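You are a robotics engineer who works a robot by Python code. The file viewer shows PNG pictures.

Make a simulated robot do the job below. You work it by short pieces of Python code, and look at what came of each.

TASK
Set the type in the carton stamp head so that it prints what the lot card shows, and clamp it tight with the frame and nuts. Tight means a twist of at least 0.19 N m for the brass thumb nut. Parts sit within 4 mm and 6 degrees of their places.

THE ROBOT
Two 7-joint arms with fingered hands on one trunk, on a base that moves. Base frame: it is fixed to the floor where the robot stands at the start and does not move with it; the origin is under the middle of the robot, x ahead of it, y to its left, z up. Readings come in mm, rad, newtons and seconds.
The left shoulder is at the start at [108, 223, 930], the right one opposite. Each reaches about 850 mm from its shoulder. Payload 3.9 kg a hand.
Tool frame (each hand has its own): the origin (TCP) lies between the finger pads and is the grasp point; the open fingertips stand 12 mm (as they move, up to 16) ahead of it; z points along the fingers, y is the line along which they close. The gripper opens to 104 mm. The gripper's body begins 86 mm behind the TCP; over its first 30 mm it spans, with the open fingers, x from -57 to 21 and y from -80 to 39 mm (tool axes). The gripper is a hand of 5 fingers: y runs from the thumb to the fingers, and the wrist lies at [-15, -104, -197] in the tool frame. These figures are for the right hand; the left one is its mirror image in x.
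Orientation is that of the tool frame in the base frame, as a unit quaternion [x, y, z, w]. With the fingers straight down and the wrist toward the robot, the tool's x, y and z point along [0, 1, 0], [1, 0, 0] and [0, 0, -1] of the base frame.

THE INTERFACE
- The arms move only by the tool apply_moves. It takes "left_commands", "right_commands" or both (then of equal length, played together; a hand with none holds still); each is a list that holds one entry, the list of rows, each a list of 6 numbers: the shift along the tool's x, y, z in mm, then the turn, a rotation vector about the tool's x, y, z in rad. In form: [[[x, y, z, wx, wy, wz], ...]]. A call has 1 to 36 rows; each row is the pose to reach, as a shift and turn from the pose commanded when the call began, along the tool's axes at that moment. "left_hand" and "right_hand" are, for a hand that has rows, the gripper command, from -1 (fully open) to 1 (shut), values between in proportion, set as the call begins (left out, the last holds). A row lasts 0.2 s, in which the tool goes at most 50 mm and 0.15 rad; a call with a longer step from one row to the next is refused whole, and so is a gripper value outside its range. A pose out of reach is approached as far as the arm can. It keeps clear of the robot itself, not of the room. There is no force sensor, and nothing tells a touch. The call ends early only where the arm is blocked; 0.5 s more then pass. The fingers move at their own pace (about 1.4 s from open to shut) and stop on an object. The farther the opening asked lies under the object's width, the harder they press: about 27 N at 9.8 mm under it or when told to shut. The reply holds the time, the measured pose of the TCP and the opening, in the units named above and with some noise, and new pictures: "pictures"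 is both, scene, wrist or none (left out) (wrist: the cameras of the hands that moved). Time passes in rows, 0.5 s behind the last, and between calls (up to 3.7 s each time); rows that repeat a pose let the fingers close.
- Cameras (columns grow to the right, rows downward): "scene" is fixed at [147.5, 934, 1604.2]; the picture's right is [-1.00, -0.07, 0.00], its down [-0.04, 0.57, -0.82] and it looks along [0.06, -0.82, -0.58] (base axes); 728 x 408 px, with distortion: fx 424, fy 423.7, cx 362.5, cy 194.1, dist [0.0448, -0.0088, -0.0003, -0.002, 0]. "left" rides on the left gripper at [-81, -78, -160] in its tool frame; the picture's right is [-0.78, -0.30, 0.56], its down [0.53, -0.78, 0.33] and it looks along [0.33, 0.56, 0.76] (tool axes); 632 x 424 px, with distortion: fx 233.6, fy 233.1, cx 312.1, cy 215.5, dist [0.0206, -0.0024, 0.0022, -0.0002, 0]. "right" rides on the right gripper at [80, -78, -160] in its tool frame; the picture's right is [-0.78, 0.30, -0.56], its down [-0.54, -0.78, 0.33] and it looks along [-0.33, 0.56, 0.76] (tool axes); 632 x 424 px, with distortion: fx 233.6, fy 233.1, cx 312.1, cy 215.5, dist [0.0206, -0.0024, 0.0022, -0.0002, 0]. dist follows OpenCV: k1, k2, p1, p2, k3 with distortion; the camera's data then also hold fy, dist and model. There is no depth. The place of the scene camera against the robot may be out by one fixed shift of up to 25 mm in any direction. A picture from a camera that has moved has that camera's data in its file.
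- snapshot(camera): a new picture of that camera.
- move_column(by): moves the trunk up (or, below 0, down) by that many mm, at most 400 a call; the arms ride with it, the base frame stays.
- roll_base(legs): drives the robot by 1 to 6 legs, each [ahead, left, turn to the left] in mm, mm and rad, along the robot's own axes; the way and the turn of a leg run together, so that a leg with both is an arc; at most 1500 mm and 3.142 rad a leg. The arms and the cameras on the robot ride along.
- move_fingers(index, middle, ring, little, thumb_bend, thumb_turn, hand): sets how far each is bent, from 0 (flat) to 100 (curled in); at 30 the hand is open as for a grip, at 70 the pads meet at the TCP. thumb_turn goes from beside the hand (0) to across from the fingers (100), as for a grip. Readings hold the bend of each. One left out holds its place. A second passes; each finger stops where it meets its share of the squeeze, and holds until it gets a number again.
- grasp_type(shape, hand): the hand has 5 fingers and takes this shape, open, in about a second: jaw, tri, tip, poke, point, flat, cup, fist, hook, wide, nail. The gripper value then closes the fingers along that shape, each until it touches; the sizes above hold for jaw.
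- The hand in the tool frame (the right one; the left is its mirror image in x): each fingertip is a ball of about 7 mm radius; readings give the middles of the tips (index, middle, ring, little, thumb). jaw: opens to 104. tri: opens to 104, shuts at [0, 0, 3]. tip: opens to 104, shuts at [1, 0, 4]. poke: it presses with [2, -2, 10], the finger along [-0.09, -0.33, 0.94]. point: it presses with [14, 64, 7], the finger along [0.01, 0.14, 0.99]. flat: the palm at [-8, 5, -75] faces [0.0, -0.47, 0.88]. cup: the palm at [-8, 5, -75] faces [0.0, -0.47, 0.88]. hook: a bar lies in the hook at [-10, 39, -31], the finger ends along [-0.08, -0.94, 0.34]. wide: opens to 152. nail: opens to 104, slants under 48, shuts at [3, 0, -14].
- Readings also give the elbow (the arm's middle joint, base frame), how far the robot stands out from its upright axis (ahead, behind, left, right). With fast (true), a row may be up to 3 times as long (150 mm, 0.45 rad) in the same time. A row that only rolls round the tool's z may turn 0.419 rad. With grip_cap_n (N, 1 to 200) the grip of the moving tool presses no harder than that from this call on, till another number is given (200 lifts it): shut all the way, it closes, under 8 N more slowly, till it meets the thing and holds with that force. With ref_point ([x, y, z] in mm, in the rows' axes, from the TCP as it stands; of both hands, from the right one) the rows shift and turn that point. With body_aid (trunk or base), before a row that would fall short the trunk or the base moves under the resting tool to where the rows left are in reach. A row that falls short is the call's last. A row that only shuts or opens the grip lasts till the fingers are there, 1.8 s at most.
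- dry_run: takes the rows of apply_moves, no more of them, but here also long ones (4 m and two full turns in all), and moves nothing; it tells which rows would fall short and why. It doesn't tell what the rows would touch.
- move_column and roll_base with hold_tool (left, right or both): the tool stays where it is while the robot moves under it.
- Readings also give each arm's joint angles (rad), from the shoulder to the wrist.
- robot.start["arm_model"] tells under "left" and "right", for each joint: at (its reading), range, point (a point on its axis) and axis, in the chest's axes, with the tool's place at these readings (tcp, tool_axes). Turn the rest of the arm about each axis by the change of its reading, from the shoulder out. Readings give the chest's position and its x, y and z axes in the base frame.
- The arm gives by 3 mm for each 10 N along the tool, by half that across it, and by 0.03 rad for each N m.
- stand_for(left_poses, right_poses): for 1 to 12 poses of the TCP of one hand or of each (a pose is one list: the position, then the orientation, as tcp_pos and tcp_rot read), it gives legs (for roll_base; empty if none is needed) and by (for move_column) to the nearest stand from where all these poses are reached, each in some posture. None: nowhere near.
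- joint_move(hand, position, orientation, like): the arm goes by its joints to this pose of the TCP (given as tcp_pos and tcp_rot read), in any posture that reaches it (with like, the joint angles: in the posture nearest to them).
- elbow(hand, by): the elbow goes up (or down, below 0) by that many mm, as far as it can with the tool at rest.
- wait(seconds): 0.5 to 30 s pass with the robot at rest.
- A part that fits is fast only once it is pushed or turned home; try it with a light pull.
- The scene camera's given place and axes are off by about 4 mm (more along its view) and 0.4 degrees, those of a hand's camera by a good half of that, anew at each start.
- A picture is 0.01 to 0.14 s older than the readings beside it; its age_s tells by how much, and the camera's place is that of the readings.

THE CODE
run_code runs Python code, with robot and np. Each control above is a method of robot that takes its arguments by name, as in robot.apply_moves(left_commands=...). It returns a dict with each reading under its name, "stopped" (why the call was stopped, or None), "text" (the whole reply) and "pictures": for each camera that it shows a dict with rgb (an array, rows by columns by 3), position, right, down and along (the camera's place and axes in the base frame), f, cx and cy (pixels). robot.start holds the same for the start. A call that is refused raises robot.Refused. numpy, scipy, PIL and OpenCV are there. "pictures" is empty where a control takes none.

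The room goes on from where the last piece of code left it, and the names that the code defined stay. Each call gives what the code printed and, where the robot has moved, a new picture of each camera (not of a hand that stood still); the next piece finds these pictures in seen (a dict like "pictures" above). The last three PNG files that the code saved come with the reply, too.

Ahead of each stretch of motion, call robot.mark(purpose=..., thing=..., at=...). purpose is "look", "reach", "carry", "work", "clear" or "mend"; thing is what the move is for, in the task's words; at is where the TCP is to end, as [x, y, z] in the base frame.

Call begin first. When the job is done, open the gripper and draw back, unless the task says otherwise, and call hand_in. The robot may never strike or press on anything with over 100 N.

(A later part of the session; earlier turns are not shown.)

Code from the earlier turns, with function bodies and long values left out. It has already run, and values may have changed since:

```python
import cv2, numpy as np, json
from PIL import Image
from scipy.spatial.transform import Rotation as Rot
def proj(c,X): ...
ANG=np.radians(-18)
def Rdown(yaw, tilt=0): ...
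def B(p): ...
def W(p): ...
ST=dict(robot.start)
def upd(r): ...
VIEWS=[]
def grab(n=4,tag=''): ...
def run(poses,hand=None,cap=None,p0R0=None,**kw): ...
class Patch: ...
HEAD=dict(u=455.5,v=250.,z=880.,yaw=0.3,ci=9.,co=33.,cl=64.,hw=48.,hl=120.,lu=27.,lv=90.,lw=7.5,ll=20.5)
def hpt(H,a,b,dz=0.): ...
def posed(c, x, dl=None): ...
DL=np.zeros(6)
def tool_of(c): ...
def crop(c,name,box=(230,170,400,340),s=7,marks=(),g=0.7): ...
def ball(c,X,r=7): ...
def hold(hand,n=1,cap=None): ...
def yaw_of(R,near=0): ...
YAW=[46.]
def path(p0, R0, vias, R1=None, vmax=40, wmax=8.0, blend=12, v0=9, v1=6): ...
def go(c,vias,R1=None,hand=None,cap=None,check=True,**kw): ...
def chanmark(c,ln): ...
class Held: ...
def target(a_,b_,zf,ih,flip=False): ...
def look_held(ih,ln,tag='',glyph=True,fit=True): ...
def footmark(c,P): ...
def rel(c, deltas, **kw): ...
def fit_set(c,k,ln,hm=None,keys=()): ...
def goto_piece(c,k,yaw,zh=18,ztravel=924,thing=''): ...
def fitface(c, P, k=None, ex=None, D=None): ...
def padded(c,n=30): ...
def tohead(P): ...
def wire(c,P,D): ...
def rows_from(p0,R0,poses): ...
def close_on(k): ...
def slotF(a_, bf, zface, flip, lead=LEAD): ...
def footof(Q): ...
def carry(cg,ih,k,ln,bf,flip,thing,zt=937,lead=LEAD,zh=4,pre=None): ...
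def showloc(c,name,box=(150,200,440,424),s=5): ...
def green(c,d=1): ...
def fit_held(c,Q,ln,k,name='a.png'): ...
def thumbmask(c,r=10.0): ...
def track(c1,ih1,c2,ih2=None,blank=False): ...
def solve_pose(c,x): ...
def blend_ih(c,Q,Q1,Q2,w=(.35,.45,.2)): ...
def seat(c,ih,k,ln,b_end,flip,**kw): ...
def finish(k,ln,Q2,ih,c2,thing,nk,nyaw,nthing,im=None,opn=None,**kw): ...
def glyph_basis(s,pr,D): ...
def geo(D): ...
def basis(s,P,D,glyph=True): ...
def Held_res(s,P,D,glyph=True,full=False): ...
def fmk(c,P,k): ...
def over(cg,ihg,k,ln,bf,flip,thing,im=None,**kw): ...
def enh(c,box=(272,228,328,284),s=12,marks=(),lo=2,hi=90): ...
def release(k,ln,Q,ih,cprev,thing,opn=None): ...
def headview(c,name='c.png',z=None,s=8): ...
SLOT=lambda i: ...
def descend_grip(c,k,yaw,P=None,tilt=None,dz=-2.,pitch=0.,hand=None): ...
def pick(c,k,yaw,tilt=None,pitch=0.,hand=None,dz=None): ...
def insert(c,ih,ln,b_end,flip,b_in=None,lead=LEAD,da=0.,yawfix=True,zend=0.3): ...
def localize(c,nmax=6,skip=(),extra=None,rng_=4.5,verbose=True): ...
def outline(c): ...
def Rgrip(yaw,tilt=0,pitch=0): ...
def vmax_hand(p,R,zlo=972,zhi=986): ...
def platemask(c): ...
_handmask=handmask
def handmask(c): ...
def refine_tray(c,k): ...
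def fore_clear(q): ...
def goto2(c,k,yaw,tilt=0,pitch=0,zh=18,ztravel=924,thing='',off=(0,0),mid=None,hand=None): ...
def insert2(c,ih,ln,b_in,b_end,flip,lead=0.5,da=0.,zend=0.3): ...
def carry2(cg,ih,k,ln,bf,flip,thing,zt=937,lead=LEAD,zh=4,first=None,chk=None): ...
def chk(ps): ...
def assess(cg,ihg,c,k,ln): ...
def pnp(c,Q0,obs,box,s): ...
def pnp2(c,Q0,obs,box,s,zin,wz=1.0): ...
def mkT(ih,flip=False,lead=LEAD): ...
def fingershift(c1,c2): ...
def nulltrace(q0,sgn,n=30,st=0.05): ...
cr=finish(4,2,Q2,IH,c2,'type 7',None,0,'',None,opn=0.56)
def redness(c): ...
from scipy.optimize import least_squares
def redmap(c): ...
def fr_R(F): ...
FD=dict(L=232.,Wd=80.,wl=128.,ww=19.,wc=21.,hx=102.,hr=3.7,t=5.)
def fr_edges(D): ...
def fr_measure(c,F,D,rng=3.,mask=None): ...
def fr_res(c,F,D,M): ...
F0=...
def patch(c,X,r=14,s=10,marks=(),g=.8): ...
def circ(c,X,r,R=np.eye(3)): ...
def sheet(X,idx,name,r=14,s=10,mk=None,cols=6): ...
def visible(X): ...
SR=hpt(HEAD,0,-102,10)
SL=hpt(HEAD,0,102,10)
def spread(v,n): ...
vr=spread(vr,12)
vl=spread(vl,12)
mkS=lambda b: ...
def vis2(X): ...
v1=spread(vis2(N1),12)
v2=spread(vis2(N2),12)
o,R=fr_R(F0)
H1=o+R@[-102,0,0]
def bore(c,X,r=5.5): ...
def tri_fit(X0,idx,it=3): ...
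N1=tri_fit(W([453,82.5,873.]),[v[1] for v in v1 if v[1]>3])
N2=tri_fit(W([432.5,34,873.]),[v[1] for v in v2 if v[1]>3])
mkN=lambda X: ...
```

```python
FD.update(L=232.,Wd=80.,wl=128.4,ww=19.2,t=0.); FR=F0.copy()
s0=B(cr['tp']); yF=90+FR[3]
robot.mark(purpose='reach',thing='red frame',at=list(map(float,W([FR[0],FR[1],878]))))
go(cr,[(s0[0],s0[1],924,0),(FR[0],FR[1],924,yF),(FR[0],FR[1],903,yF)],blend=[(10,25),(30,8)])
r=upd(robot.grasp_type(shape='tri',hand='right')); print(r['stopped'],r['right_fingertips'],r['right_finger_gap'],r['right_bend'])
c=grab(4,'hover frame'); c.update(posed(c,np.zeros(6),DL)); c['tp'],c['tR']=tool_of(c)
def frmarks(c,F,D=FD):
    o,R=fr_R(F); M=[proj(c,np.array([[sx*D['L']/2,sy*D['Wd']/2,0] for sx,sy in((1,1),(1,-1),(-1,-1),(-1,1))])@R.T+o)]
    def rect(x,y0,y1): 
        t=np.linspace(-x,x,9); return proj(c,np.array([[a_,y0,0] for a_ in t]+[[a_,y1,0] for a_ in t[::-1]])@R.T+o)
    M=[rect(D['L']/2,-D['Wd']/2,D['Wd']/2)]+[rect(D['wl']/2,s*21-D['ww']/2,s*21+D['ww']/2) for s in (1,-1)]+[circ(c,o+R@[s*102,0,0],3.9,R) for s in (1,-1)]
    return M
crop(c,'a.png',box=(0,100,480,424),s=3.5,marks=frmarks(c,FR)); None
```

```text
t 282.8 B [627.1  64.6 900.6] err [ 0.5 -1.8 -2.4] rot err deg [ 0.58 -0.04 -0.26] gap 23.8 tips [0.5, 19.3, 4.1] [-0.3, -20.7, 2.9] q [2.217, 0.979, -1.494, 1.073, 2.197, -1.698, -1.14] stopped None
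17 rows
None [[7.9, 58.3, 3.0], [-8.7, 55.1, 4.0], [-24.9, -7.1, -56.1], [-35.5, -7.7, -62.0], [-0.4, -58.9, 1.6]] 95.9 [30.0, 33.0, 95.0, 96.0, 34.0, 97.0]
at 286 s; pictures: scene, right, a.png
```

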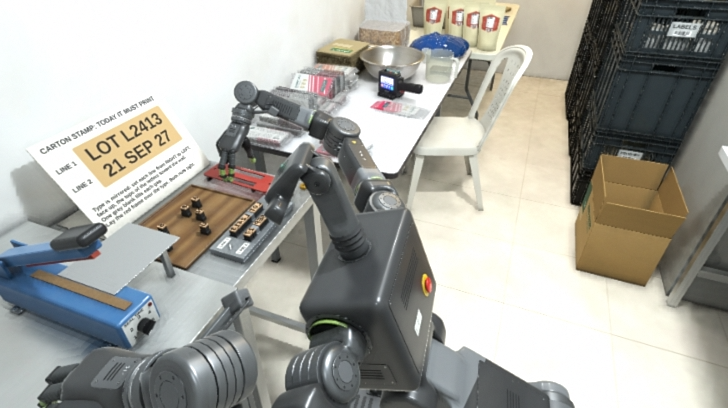

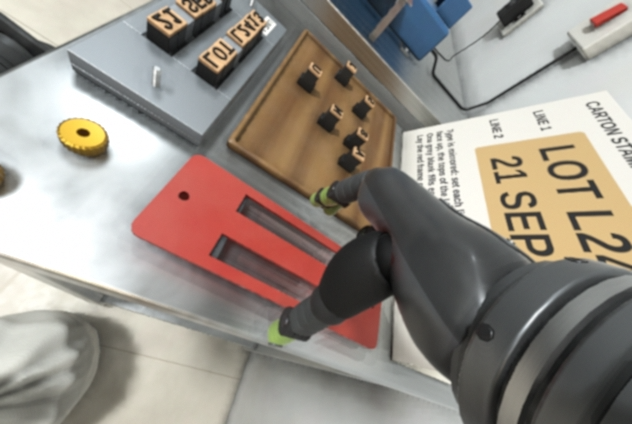

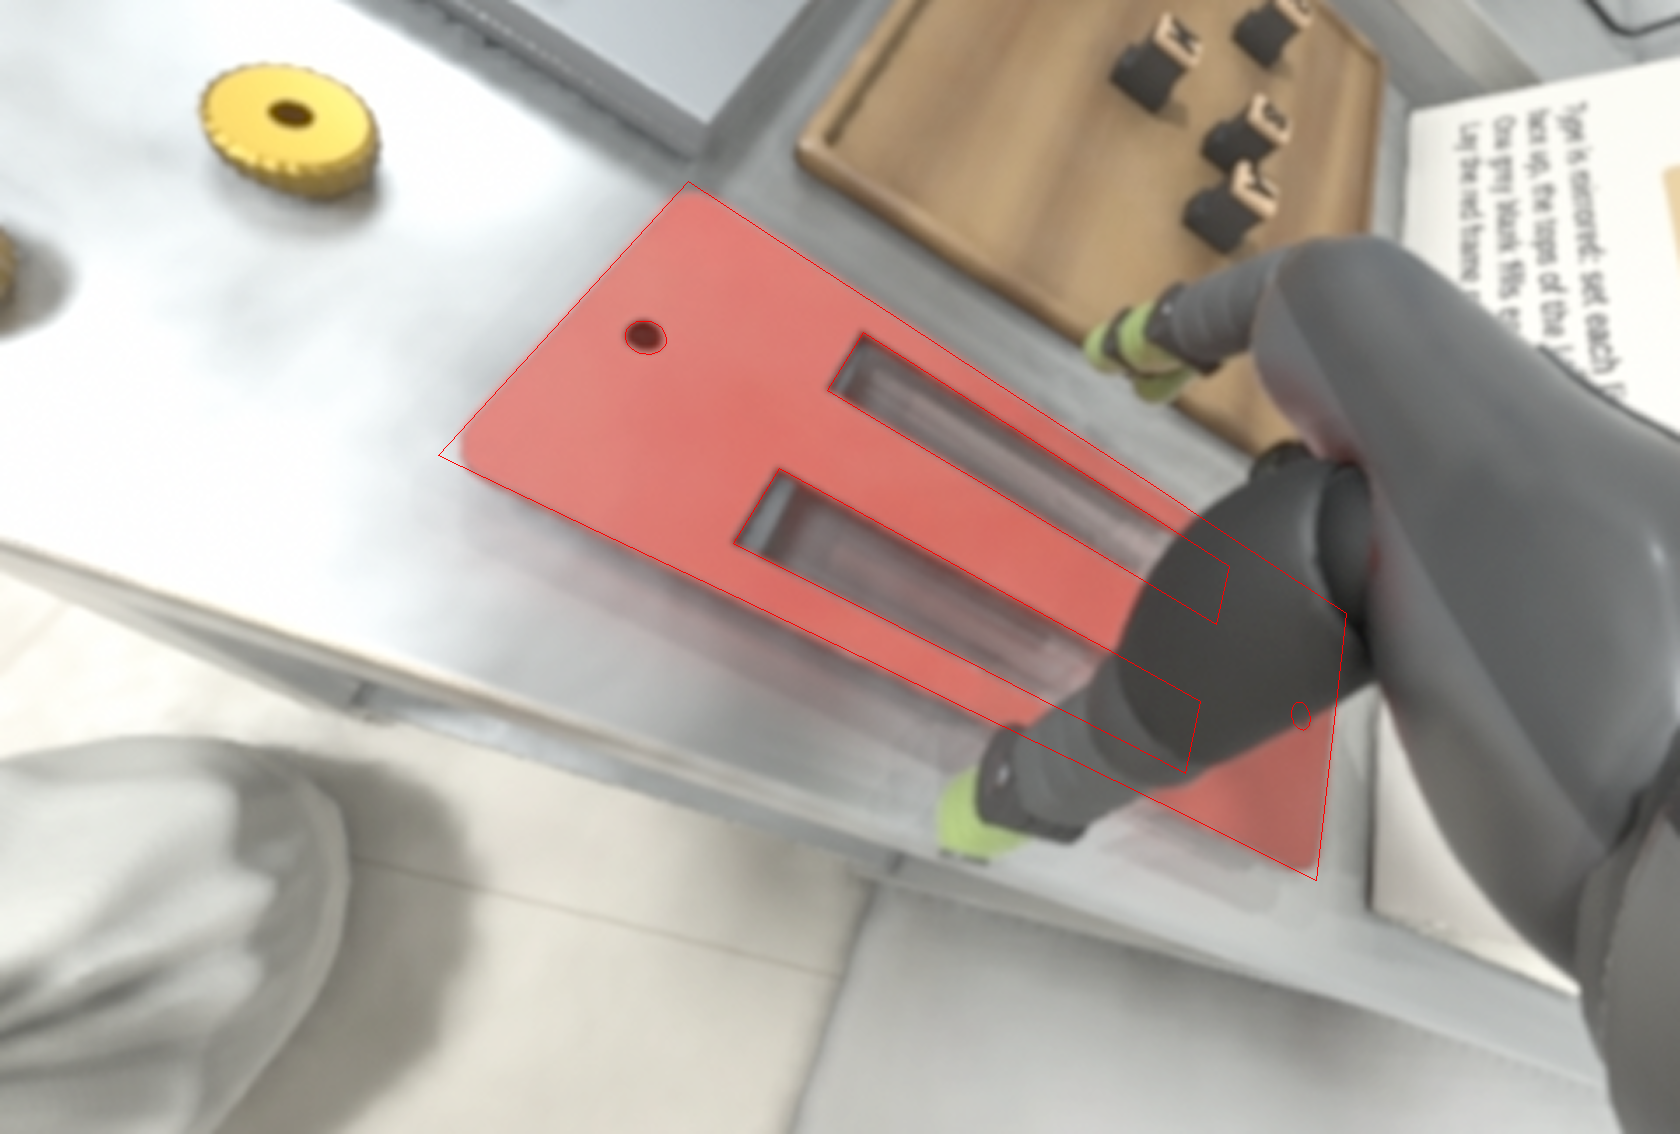

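```python
o,R=fr_R(FR); X=o+R@[-70,40,0]
vv=spread(vis2(X),8); print(vv)
def mk(c): 
    t=np.linspace(-116,116,20); return [proj(c,np.array([[a_,40,0] for a_ in t]+[[a_,40,-4] for a_ in t[::-1]])@R.T+o)]
idx=[v[1] for v in vv]
sheet(X,idx,'a.png',22,10,None,cols=4); sheet(X,idx,'b.png',22,10,mk,cols=4)
X=o+R@[-90,-40,0]
Image.fromarray(np.hstack([patch(c,X,30,10)[0],patch(c,o+R@[-64,-21,0],30,10)[0],patch(c,o+R@[-102,0,0],15,20)[0]])).save('c.png')
```

```text
[(193, 84, [624.0, 81.0, 1055.0]), (443, 0, [407.0, 42.0, 1286.0]), (362, 3, [443.0, 283.0, 1171.0]), (245, 110, [619.0, 273.0, 1048.0]), (221, 129, [543.0, -14.0, 1058.0]), (199, 14, [522.0, 126.0, 1071.0]), (202, 47, [613.0, 97.0, 1070.0]), (213, 83, [628.0, 80.0, 1075.0])]
at 286 s; pictures: a.png, b.png, c.png
```

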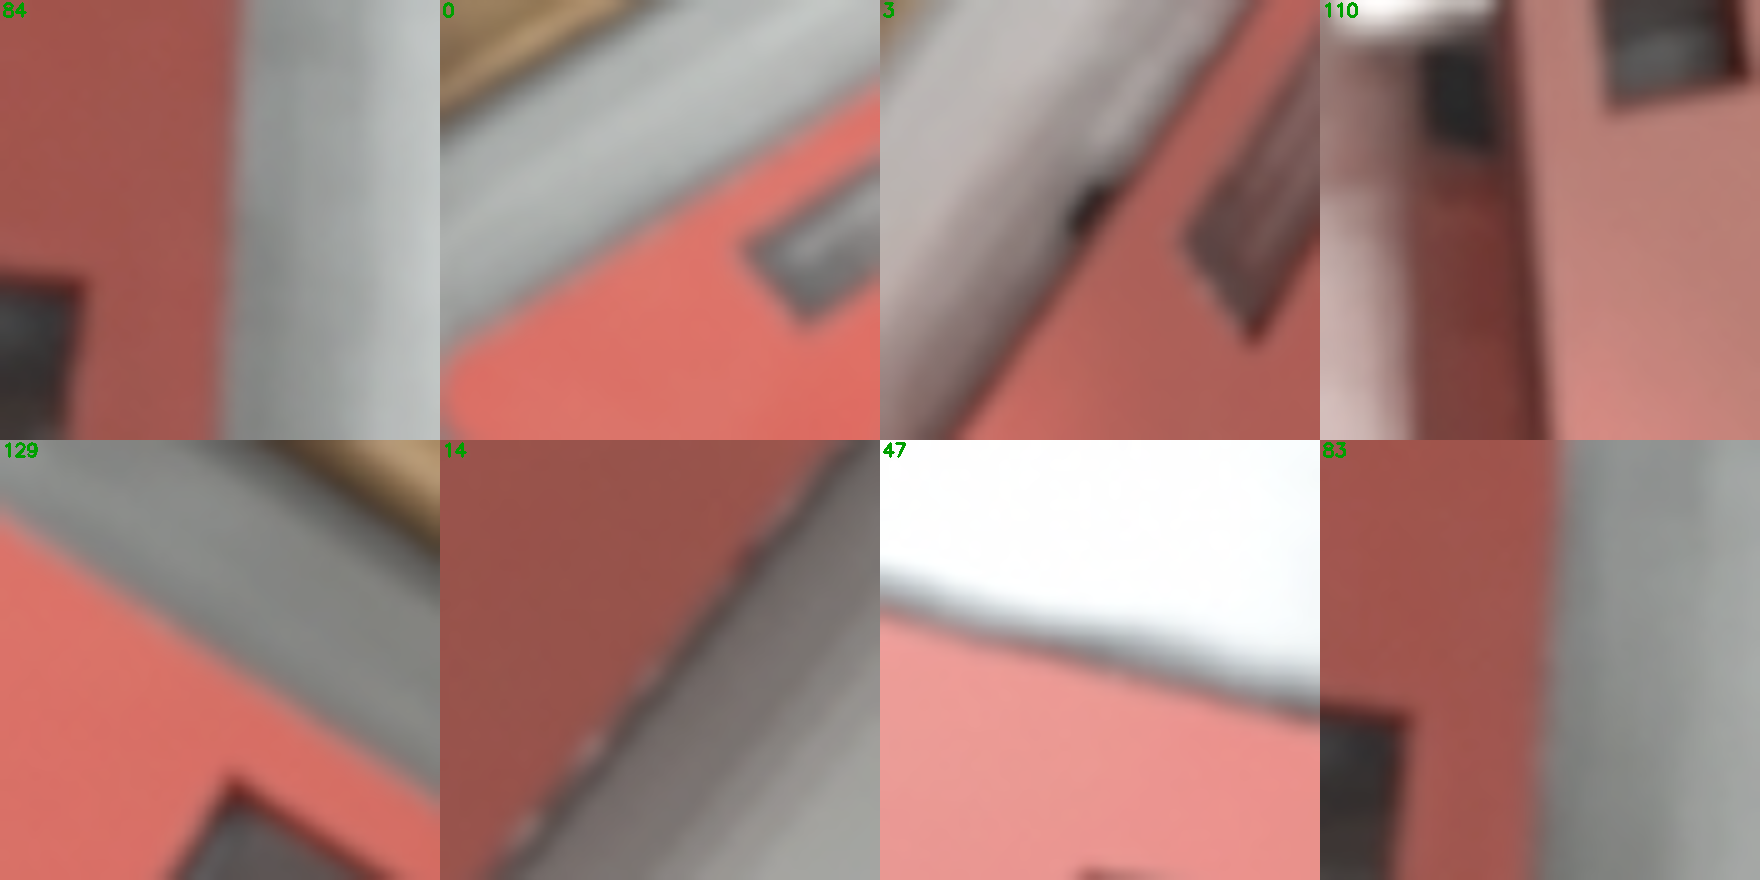

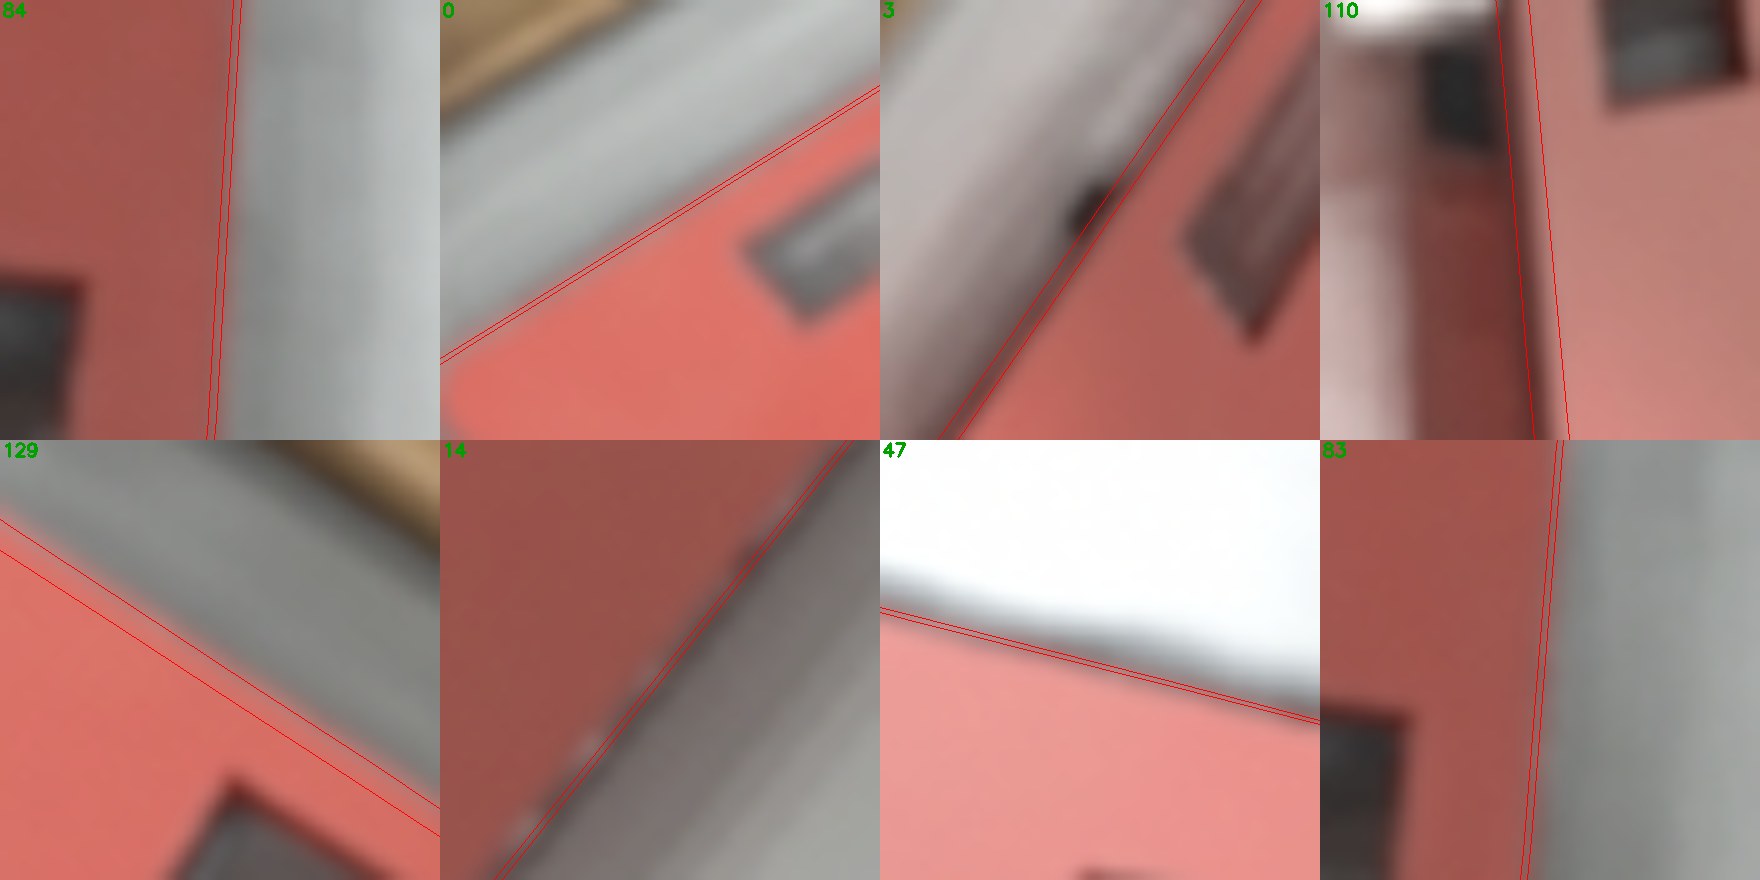

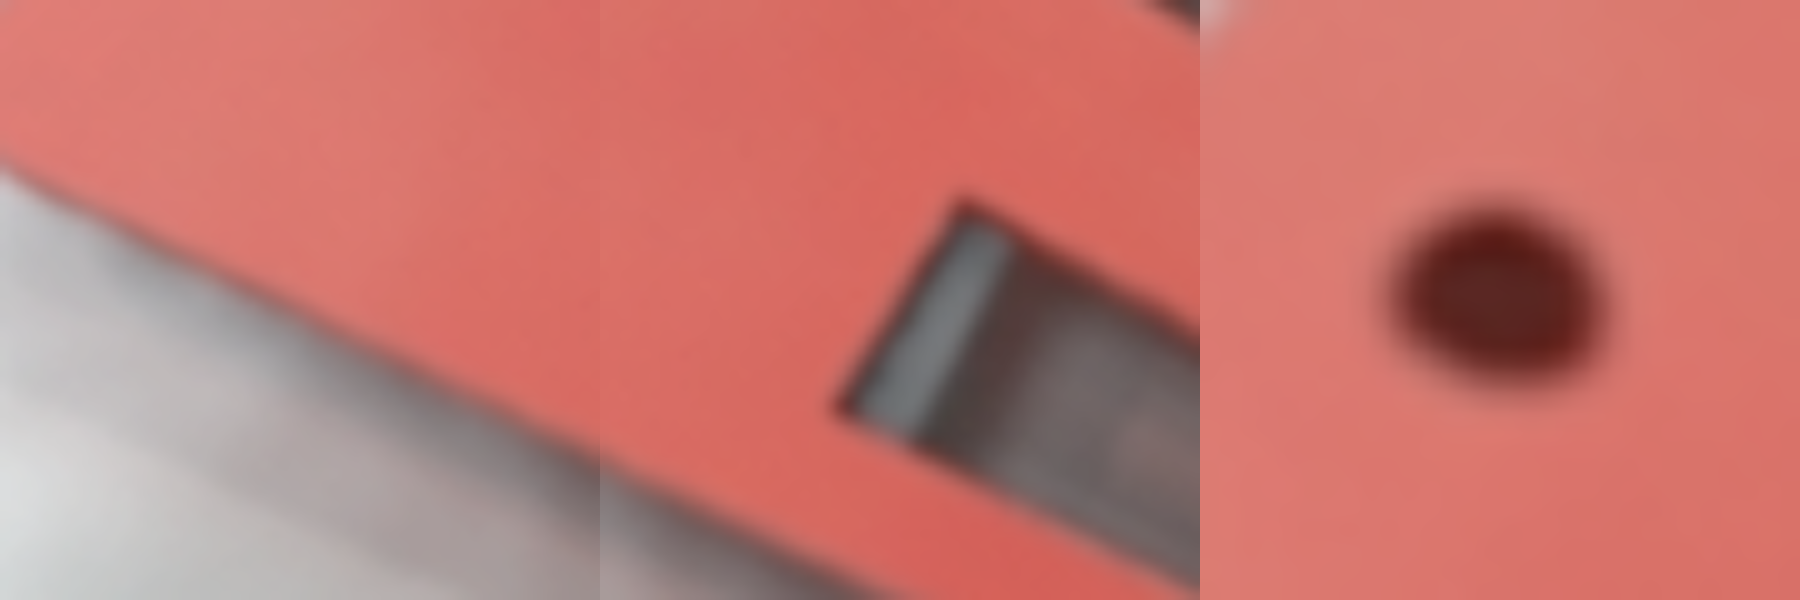

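```python
def trimask(c):
    m=np.zeros((424,632),np.uint8)
    P=np.array([(305,185),(335,176),(356,174),(368,163),(398,164),(445,196),(535,255),(632,262),(632,424),(455,424),(447,372),(410,335),(390,300),(345,322),(312,338),(290,352),(262,350),(260,310),(282,298),(312,280),(322,255),(350,228),(345,216),(322,224),(303,215)],np.int32)
    cv2.fillPoly(m,[P],1); return m>0
def fit_frame(c,F,dof=4,rngs=(4,2.5,2),zprior=None,tprior=None,mask=None,ret=False):
    F=F.copy(); mask=trimask(c) if mask is None else mask; F00=F.copy()
    for rg in rngs:
        M=fr_measure(c,F,FD,rg,mask)
        def f(x):
            G=np.r_[x[:dof],F[dof:]]; r=fr_res(c,G,FD,M)+x[-1]
            pr=[(x[-1]-0.1)*1.0]
            if zprior: pr.append((G[2]-F00[2])/zprior*0.3)
            if tprior and dof==6: pr+=list((G[4:6]-F00[4:6])/tprior*0.3)
            return np.r_[r,pr]
        s=least_squares(f,np.r_[F[:dof],0.1],loss='soft_l1',f_scale=.4); F=np.r_[s.x[:dof],F[dof:]]
    C=np.linalg.inv(s.jac.T@s.jac)*0.3**2
    print('frame',F.round(2),'bias %.2f'%s.x[-1],'n',len(M),'rms %.2f'%np.sqrt(np.mean(s.fun**2)),'sd',np.sqrt(np.diag(C)).round(2)); return (F,M) if ret else F
Fh=fit_frame(c,FR); Fh6=fit_frame(c,FR,6); print(B(c['tp']),yaw_of(c['tR'],90),B(c['tR'][:,2]))
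yF=90+Fh[3]; Rg=Rdown(yF); g=W([Fh[0],Fh[1],Fh[2]-2.1])-Rg@np.array([-0.3,-0.3,4.0]); print(B(g))
d=g-c['tp']; hz=np.r_[d[:2],0]; vz=np.r_[0,0,d[2]]
run([(c['tp']+hz+.25*vz,Rg),(c['tp']+hz+.6*vz,Rg),(c['tp']+hz+.88*vz,Rg),(g,Rg)],p0R0=(c['tp'],c['tR']),hand=-0.78); YAW[0]=yF
ca=grab(4,'at frame'); ca.update(posed(ca,np.zeros(6),DL)); ca['tp'],ca['tR']=tool_of(ca); Fa=fit_frame(ca,Fh)
def fr_inhand(c,F):
    o,R=fr_R(F); return c['tR'].T@(o-c['tp']),c['tR'].T@R
ih=fr_inhand(ca,Fa); print(ih[0].round(2),ih[1].round(3),ST['right_fingertips'])
crop(ca,'a.png',box=(60,100,480,400),s=4,marks=frmarks(ca,Fa)+[ball(ca,ca['tp']+ca['tR']@np.array(t),7) for t in np.array(ST['right_fingertips'])[[0,1,4]]]); None
```

```text
frame [626.37  66.13 875.67  -2.63   0.     0.  ] bias 0.29 n 101 rms 0.20 sd [0.06 0.07 0.14 0.04 0.04]
frame [626.22  66.31 875.21  -2.73   0.7   -0.33] bias 0.30 n 101 rms 0.16 sd [0.08 0.1  0.21 0.06 0.2  0.13 0.04]
[626.403  63.299 901.277] 87.07319830574654 [ 0.003  0.01  -1.   ]
[626.081  66.439 877.568]
t 289.5 B [626.3  68.5 877.6] err [0.2 2.  0. ] rot err deg [ 0.03 -0.23  0.24] gap 93.3 tips [8.6, 53.3, 4.3] [-0.4, -49.8, 4.3] q [2.169, 1.0, -1.491, 1.126, 2.185, -1.653, -1.15] stopped None
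frame [626.76  66.51 876.29  -2.67   0.     0.  ] bias 0.24 n 85 rms 0.24 sd [0.06 0.07 0.14 0.04 0.05]
[-0.02 -0.7   1.57] [[-1.    -0.003 -0.005]
 [-0.003  1.     0.   ]
 [ 0.005  0.    -1.   ]] [[8.6, 53.3, 4.3], [-8.1, 52.4, 3.8], [-24.9, -7.1, -56.1], [-35.5, -7.7, -62.0], [-0.4, -49.8, 4.3]]
at 290 s; pictures: scene, right, a.png
```

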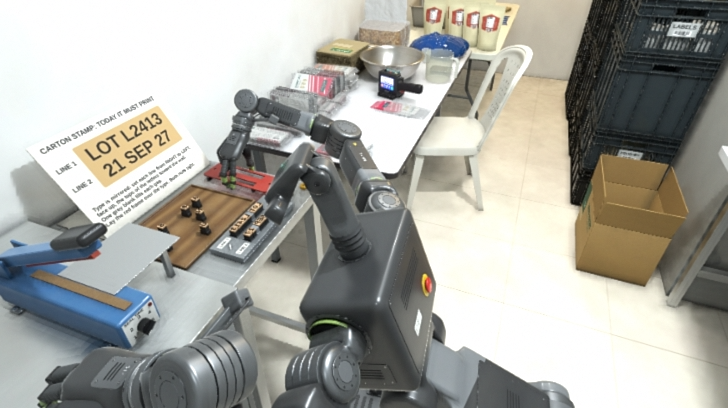

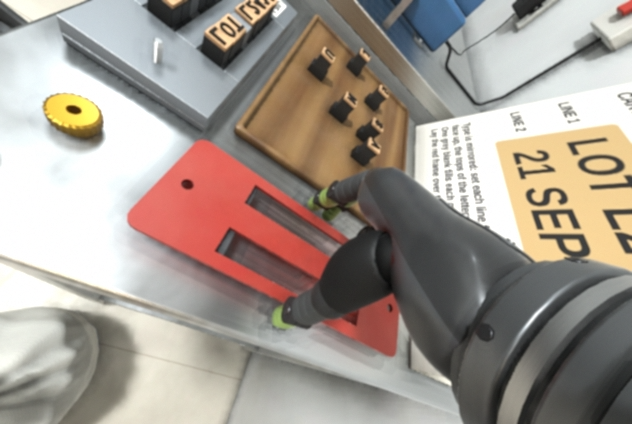

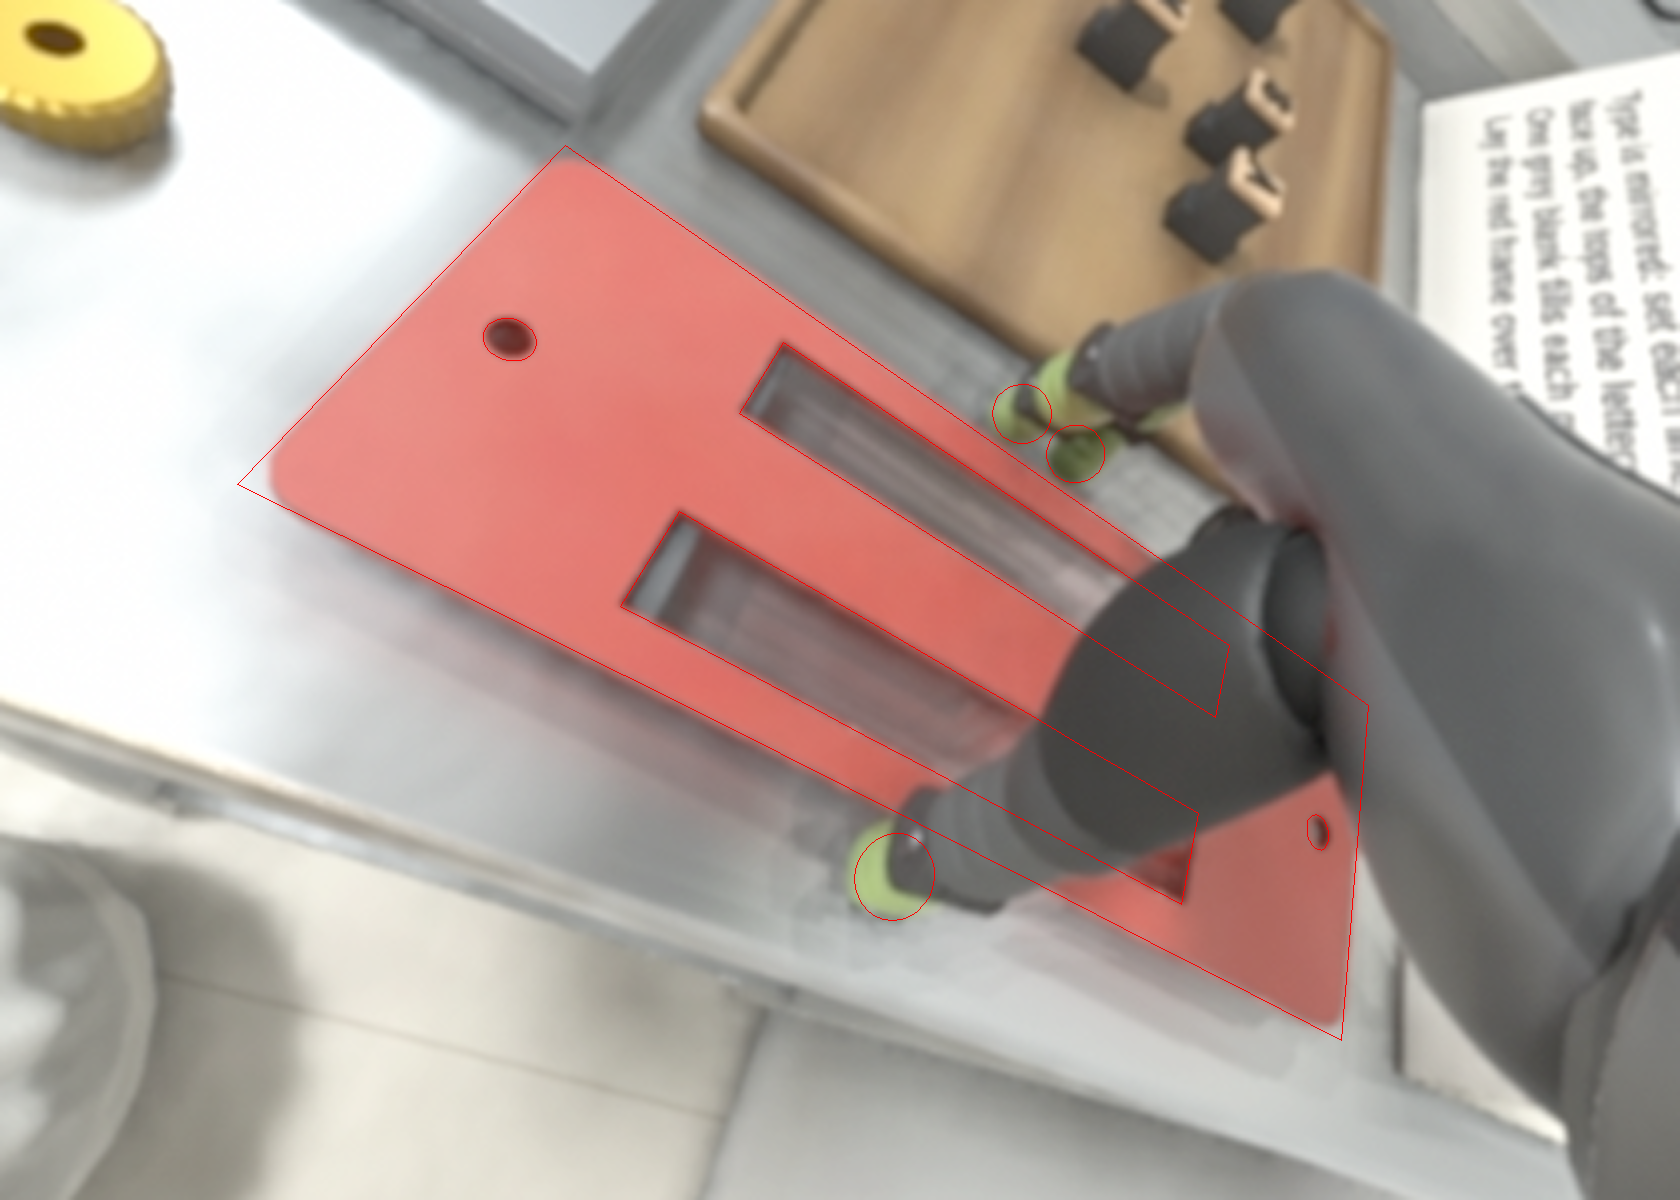

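```python
hold(1,1,cap=22)
cg=grab(4,'grip frame'); cg.update(posed(cg,np.zeros(6),DL)); cg['tp'],cg['tR']=tool_of(cg); Fg=fit_frame(cg,Fa,6)
ihg=fr_inhand(cg,Fg); print(ihg[0].round(2),ihg[1].round(3),ST['right_fingertips'])
crop(cg,'a.png',box=(60,100,480,400),s=4,marks=frmarks(cg,Fg)+[ball(cg,cg['tp']+cg['tR']@np.array(t),7) for t in np.array(ST['right_fingertips'])[[0,1,4]]]); None
```

```text
t 290.9 B [626.3  68.5 877.3] err [ 0.   0.  -0.3] rot err deg [0. 0. 0.] gap 73.8 tips [8.7, 43.8, 4.2] [-0.1, -46.0, 2.9] q [2.169, 1.0, -1.491, 1.127, 2.185, -1.653, -1.15] stopped None
frame [626.53  66.82 875.92  -2.69   0.62  -0.36] bias 0.22 n 85 rms 0.20 sd [0.07 0.09 0.18 0.05 0.19 0.12 0.05]
[ 0.28 -0.33  1.6 ] [[-1.    -0.004  0.001]
 [-0.004  1.    -0.011]
 [-0.001 -0.011 -1.   ]] [[8.7, 43.8, 4.2], [-8.7, 43.3, 2.6], [-24.6, -6.6, -57.3], [-35.4, -8.4, -63.9], [-0.1, -46.0, 2.9]]
at 291 s; pictures: scene, right, a.png
```

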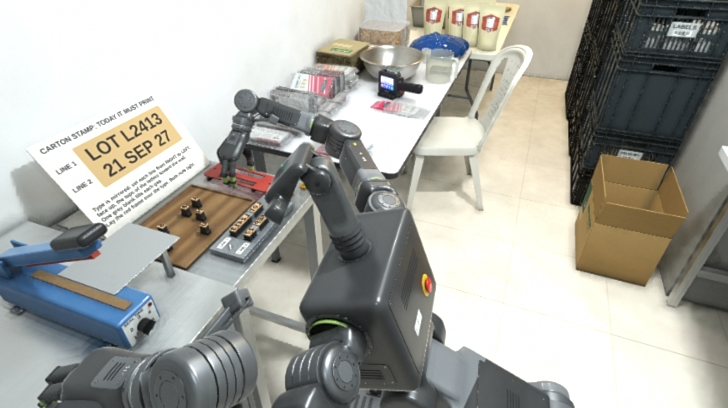

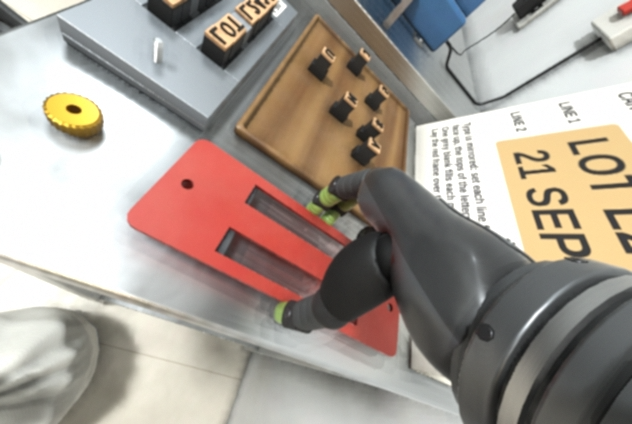

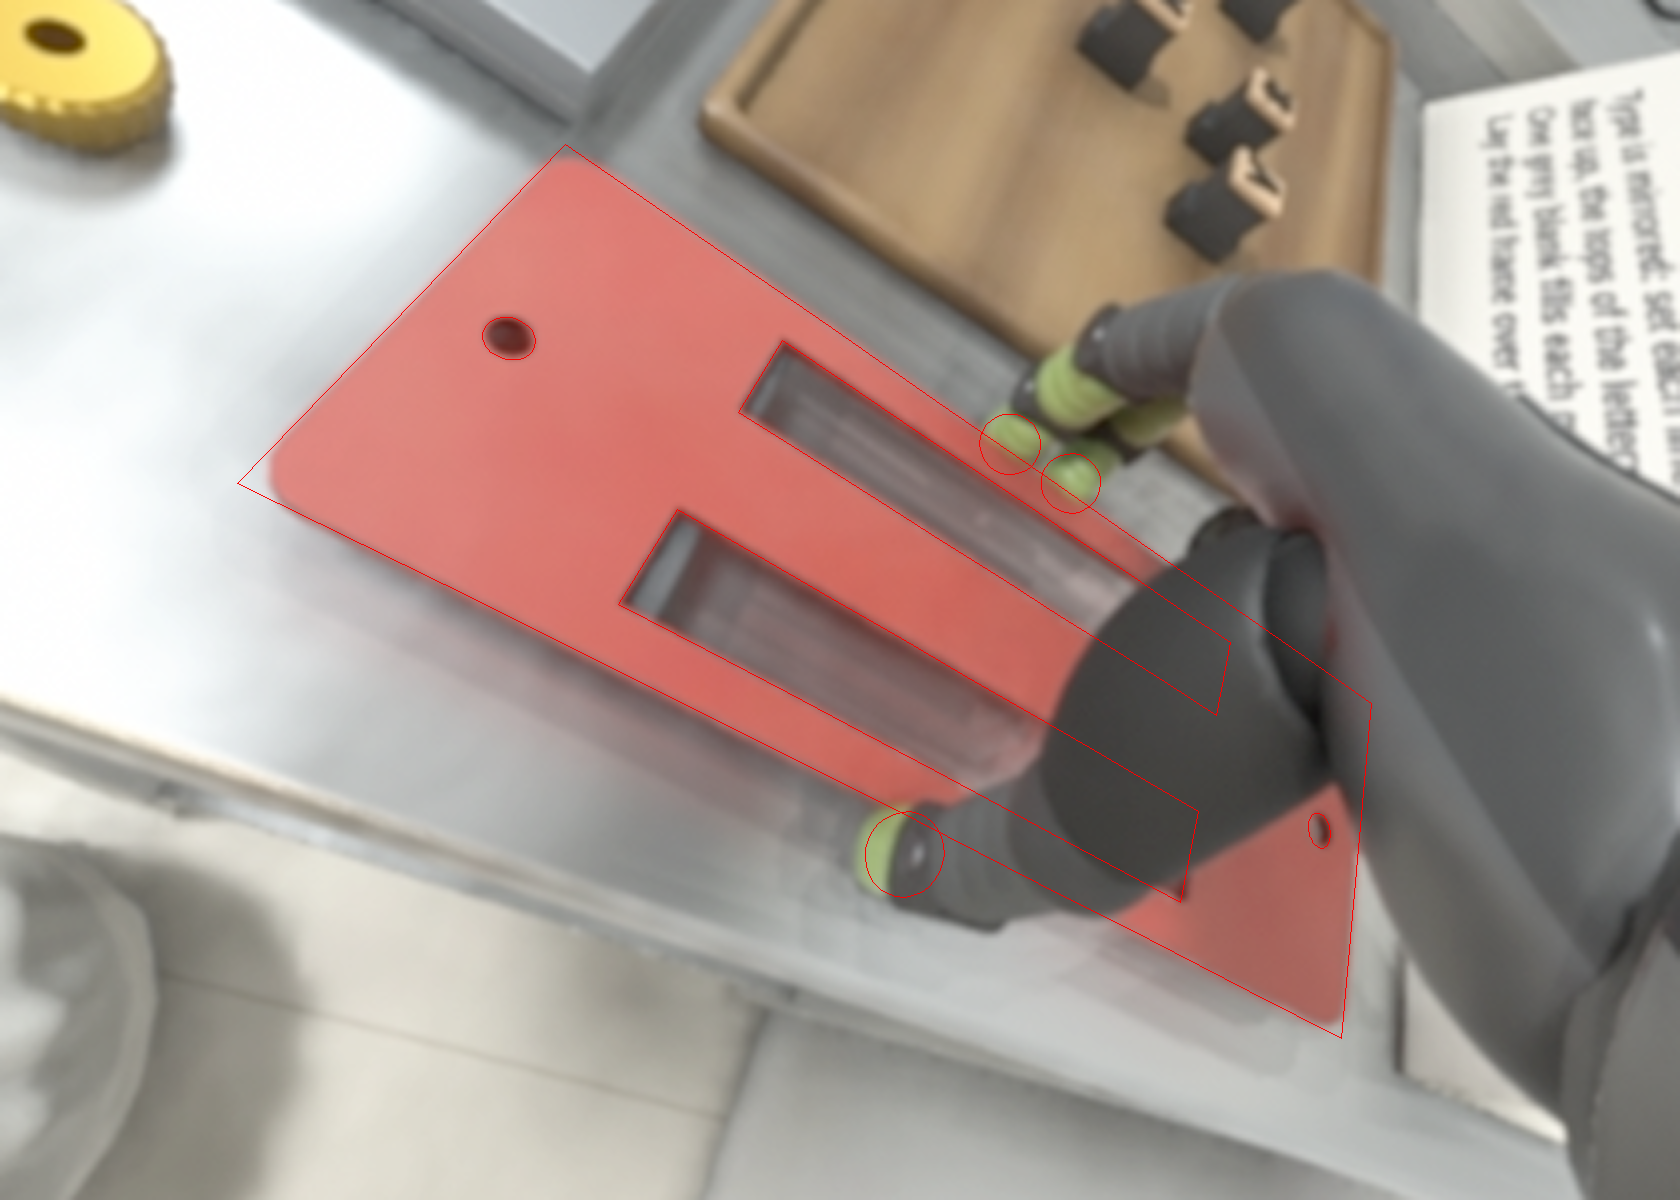

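```python
def fr_from(c,ih):
    o=c['tp']+c['tR']@ih[0]; R=c['tR']@ih[1]; y=np.arctan2(R[1,0],R[0,0]); e=Rot.from_matrix(Rot.from_euler('z',y).as_matrix().T@R).as_euler('xyz')
    return np.r_[B(o),np.degrees(y-ANG),np.degrees(e[:2])]
def rawview(tag):
    c=grab(4,tag); c.update(posed(c,np.zeros(6),DL)); c['tp'],c['tR']=tool_of(c); return c
robot.mark(purpose='carry',thing='red frame',at=list(map(float,hpt(HEAD,0,0,11))))
rel(cg,[(0,0,4),(0,0,14),(0,0,29),(0,0,42)])
cl=rawview('frame up'); Fl=fit_frame(cl,fr_from(cl,ihg),6); ihl=fr_inhand(cl,Fl); print(ihl[0].round(2),ihl[1].round(3),ST['right_fingertips'])
crop(cl,'a.png',box=(60,100,480,400),s=3,marks=frmarks(cl,Fl)); None
```

```text
t 292.5 B [625.7  68.2 919.6] err [-1.1  1.1  0.1] rot err deg [-0.04  0.63  0.07] gap 71.2 tips [8.4, 43.2, 3.8] [-0.1, -46.0, 2.9] q [2.234, 0.944, -1.456, 1.033, 2.175, -1.752, -1.119] stopped None
frame [627.31  66.54 918.01  -2.68   0.65   4.46] bias 0.30 n 76 rms 0.22 sd [0.06 0.1  0.18 0.05 0.24 0.11 0.05]
[-0.24 -0.7   1.98] [[-0.997 -0.006 -0.074]
 [-0.005  1.    -0.013]
 [ 0.074 -0.013 -0.997]] [[8.4, 43.2, 3.8], [-9.3, 43.0, 3.8], [-25.2, -5.4, -65.0], [-36.8, -4.3, -70.5], [-0.1, -46.0, 2.9]]
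at 292 s; pictures: scene, right, a.png
```

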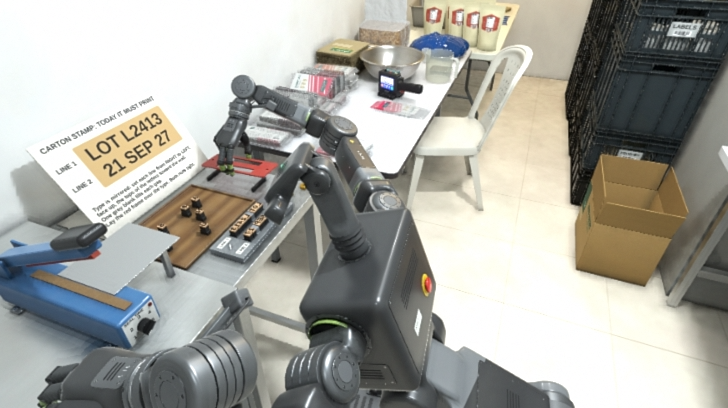

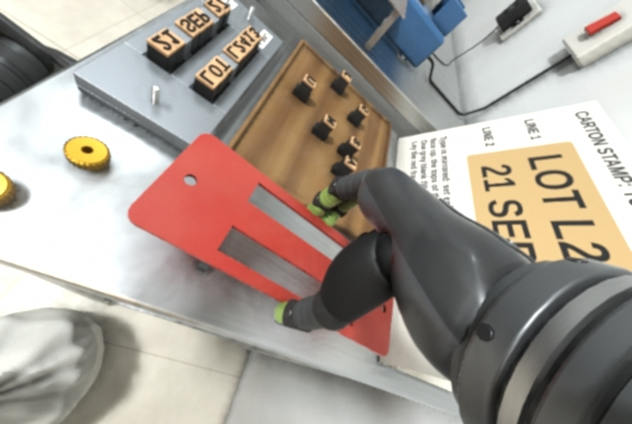

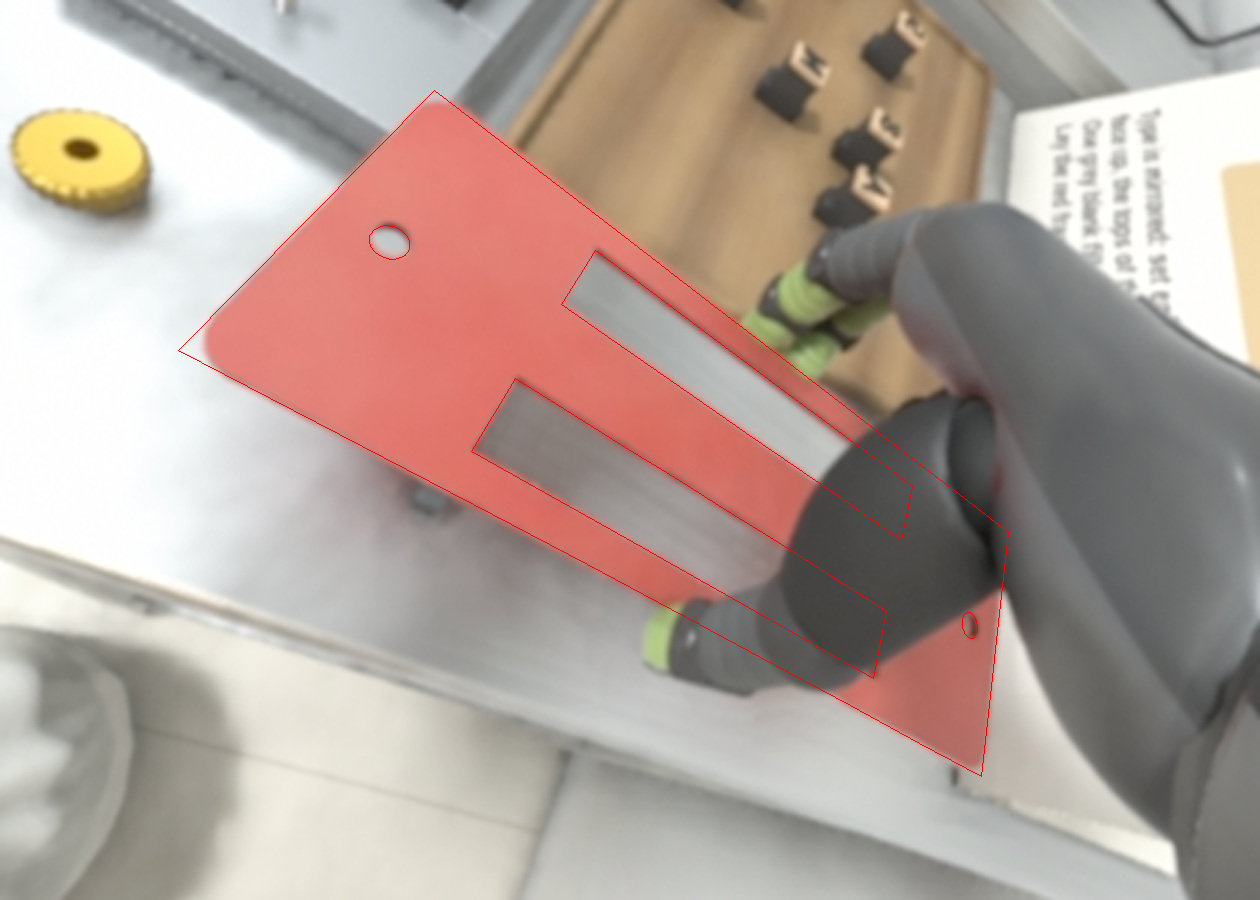

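```python
cl2=rawview('frame up 2'); Fl2=fit_frame(cl2,fr_from(cl2,ihl),6); ihl=fr_inhand(cl2,Fl2)
def fr_tool(F,ih):
    o,R=fr_R(F); Rt=R@ih[1].T; return o-Rt@ih[0],Rt
def FH(a_,b_,ztop,dyaw=0,roll=0,pitch=0): return np.r_[B(hpt(HEAD,a_,b_))[:2],ztop,HEAD['yaw']-90+dyaw,roll,pitch]
tp_,tR_=fr_tool(FH(0,0,909),ihl); e=B(tp_); ye=yaw_of(tR_,0); s0=B(cl2['tp']); y0=yaw_of(cl2['tR'],90); print(e,ye,B(tR_[:,2]))
vias=[((s0[0]*3+e[0])/4,(s0[1]*3+e[1])/4,926,(y0*3+ye)/4),(e[0],e[1],926,ye),(e[0],e[1],e[2],ye)]
ps=path(cl2['tp'],cl2['tR'],vias,tR_,vmax=28,wmax=6.,blend=[(20,20),(20,9)])
for p,R in ps:
    o=p+R@ihl[0]; Rf=R@ihl[1]; C=B(np.array([[sx*116,sy*40,-4] for sx in(1,-1) for sy in(1,-1)])@Rf.T+o); print(B(p).round(),C[:,2].min().round(),C[:,0].max().round(),C[:,1].max().round(),end=' | ')
go(cl2,vias,R1=tR_,vmax=28,wmax=6.,blend=[(20,20),(20,9)])
c=rawview('frame over'); F=fit_frame(c,fr_from(c,ihl),6); ih=fr_inhand(c,F); print(ih[0].round(2),ih[1].round(3),ST['right_fingertips'])
crop(c,'a.png',box=(60,100,480,400),s=4,marks=frmarks(c,F)); None
```

```text
frame [627.31  66.55 918.    -2.69   0.65   4.45] bias 0.29 n 76 rms 0.22 sd [0.06 0.1  0.18 0.05 0.24 0.11 0.05]
[460.557 247.693 910.961] 0.6159737273963879 [-0.012 -0.074 -0.997]
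[622.  73. 921.] 906.0 741.0 122.0 | [614.  81. 922.] 907.0 735.0 139.0 | [604.  92. 923.] 909.0 726.0 160.0 | [593. 104. 925.] 912.0 715.0 182.0 | [582. 116. 926.] 913.0 703.0 203.0 | [571. 129. 926.] 914.0 690.0 224.0 | [559. 141. 926.] 914.0 675.0 243.0 | [548. 153. 926.] 915.0 659.0 261.0 | [537. 165. 926.] 915.0 642.0 279.0 | [526. 177. 926.] 916.0 624.0 295.0 | [515. 189. 926.] 916.0 605.0 310.0 | [503. 201. 926.] 917.0 584.0 323.0 | [492. 213. 926.] 917.0 563.0 336.0 | [481. 225. 926.] 918.0 542.0 346.0 | [472. 235. 926.] 918.0 524.0 354.0 | [465. 243. 926.] 919.0 510.0 360.0 | [461. 248. 919.] 913.0 501.0 364.0 | [461. 248. 911.] 905.0 500.0 364.0 | t 296.5 B [460.8 249.  909.6] err [ 0.3  1.3 -1.4] rot err deg [-0.3  -0.14 -0.23] gap 71.1 tips [8.3, 42.3, 3.8] [-0.1, -46.0, 2.9] q [2.646, 0.827, -1.641, 2.278, 1.602, -1.658, 1.491] stopped None
18 rows
frame [459.31 248.62 908.5  -89.89   0.61   1.1 ] bias 0.38 n 68 rms 0.50 sd [0.14 0.06 0.27 0.05 0.32 0.15 0.06]
[-0.34 -0.54  1.98] [[-0.995 -0.009 -0.099]
 [-0.007  1.    -0.021]
 [ 0.099 -0.02  -0.995]] [[8.3, 42.3, 3.8], [-9.3, 43.0, 3.8], [-25.2, -5.4, -65.0], [-36.8, -4.3, -70.5], [-0.1, -46.0, 2.9]]
at 296 s; pictures: scene, right, a.png
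```

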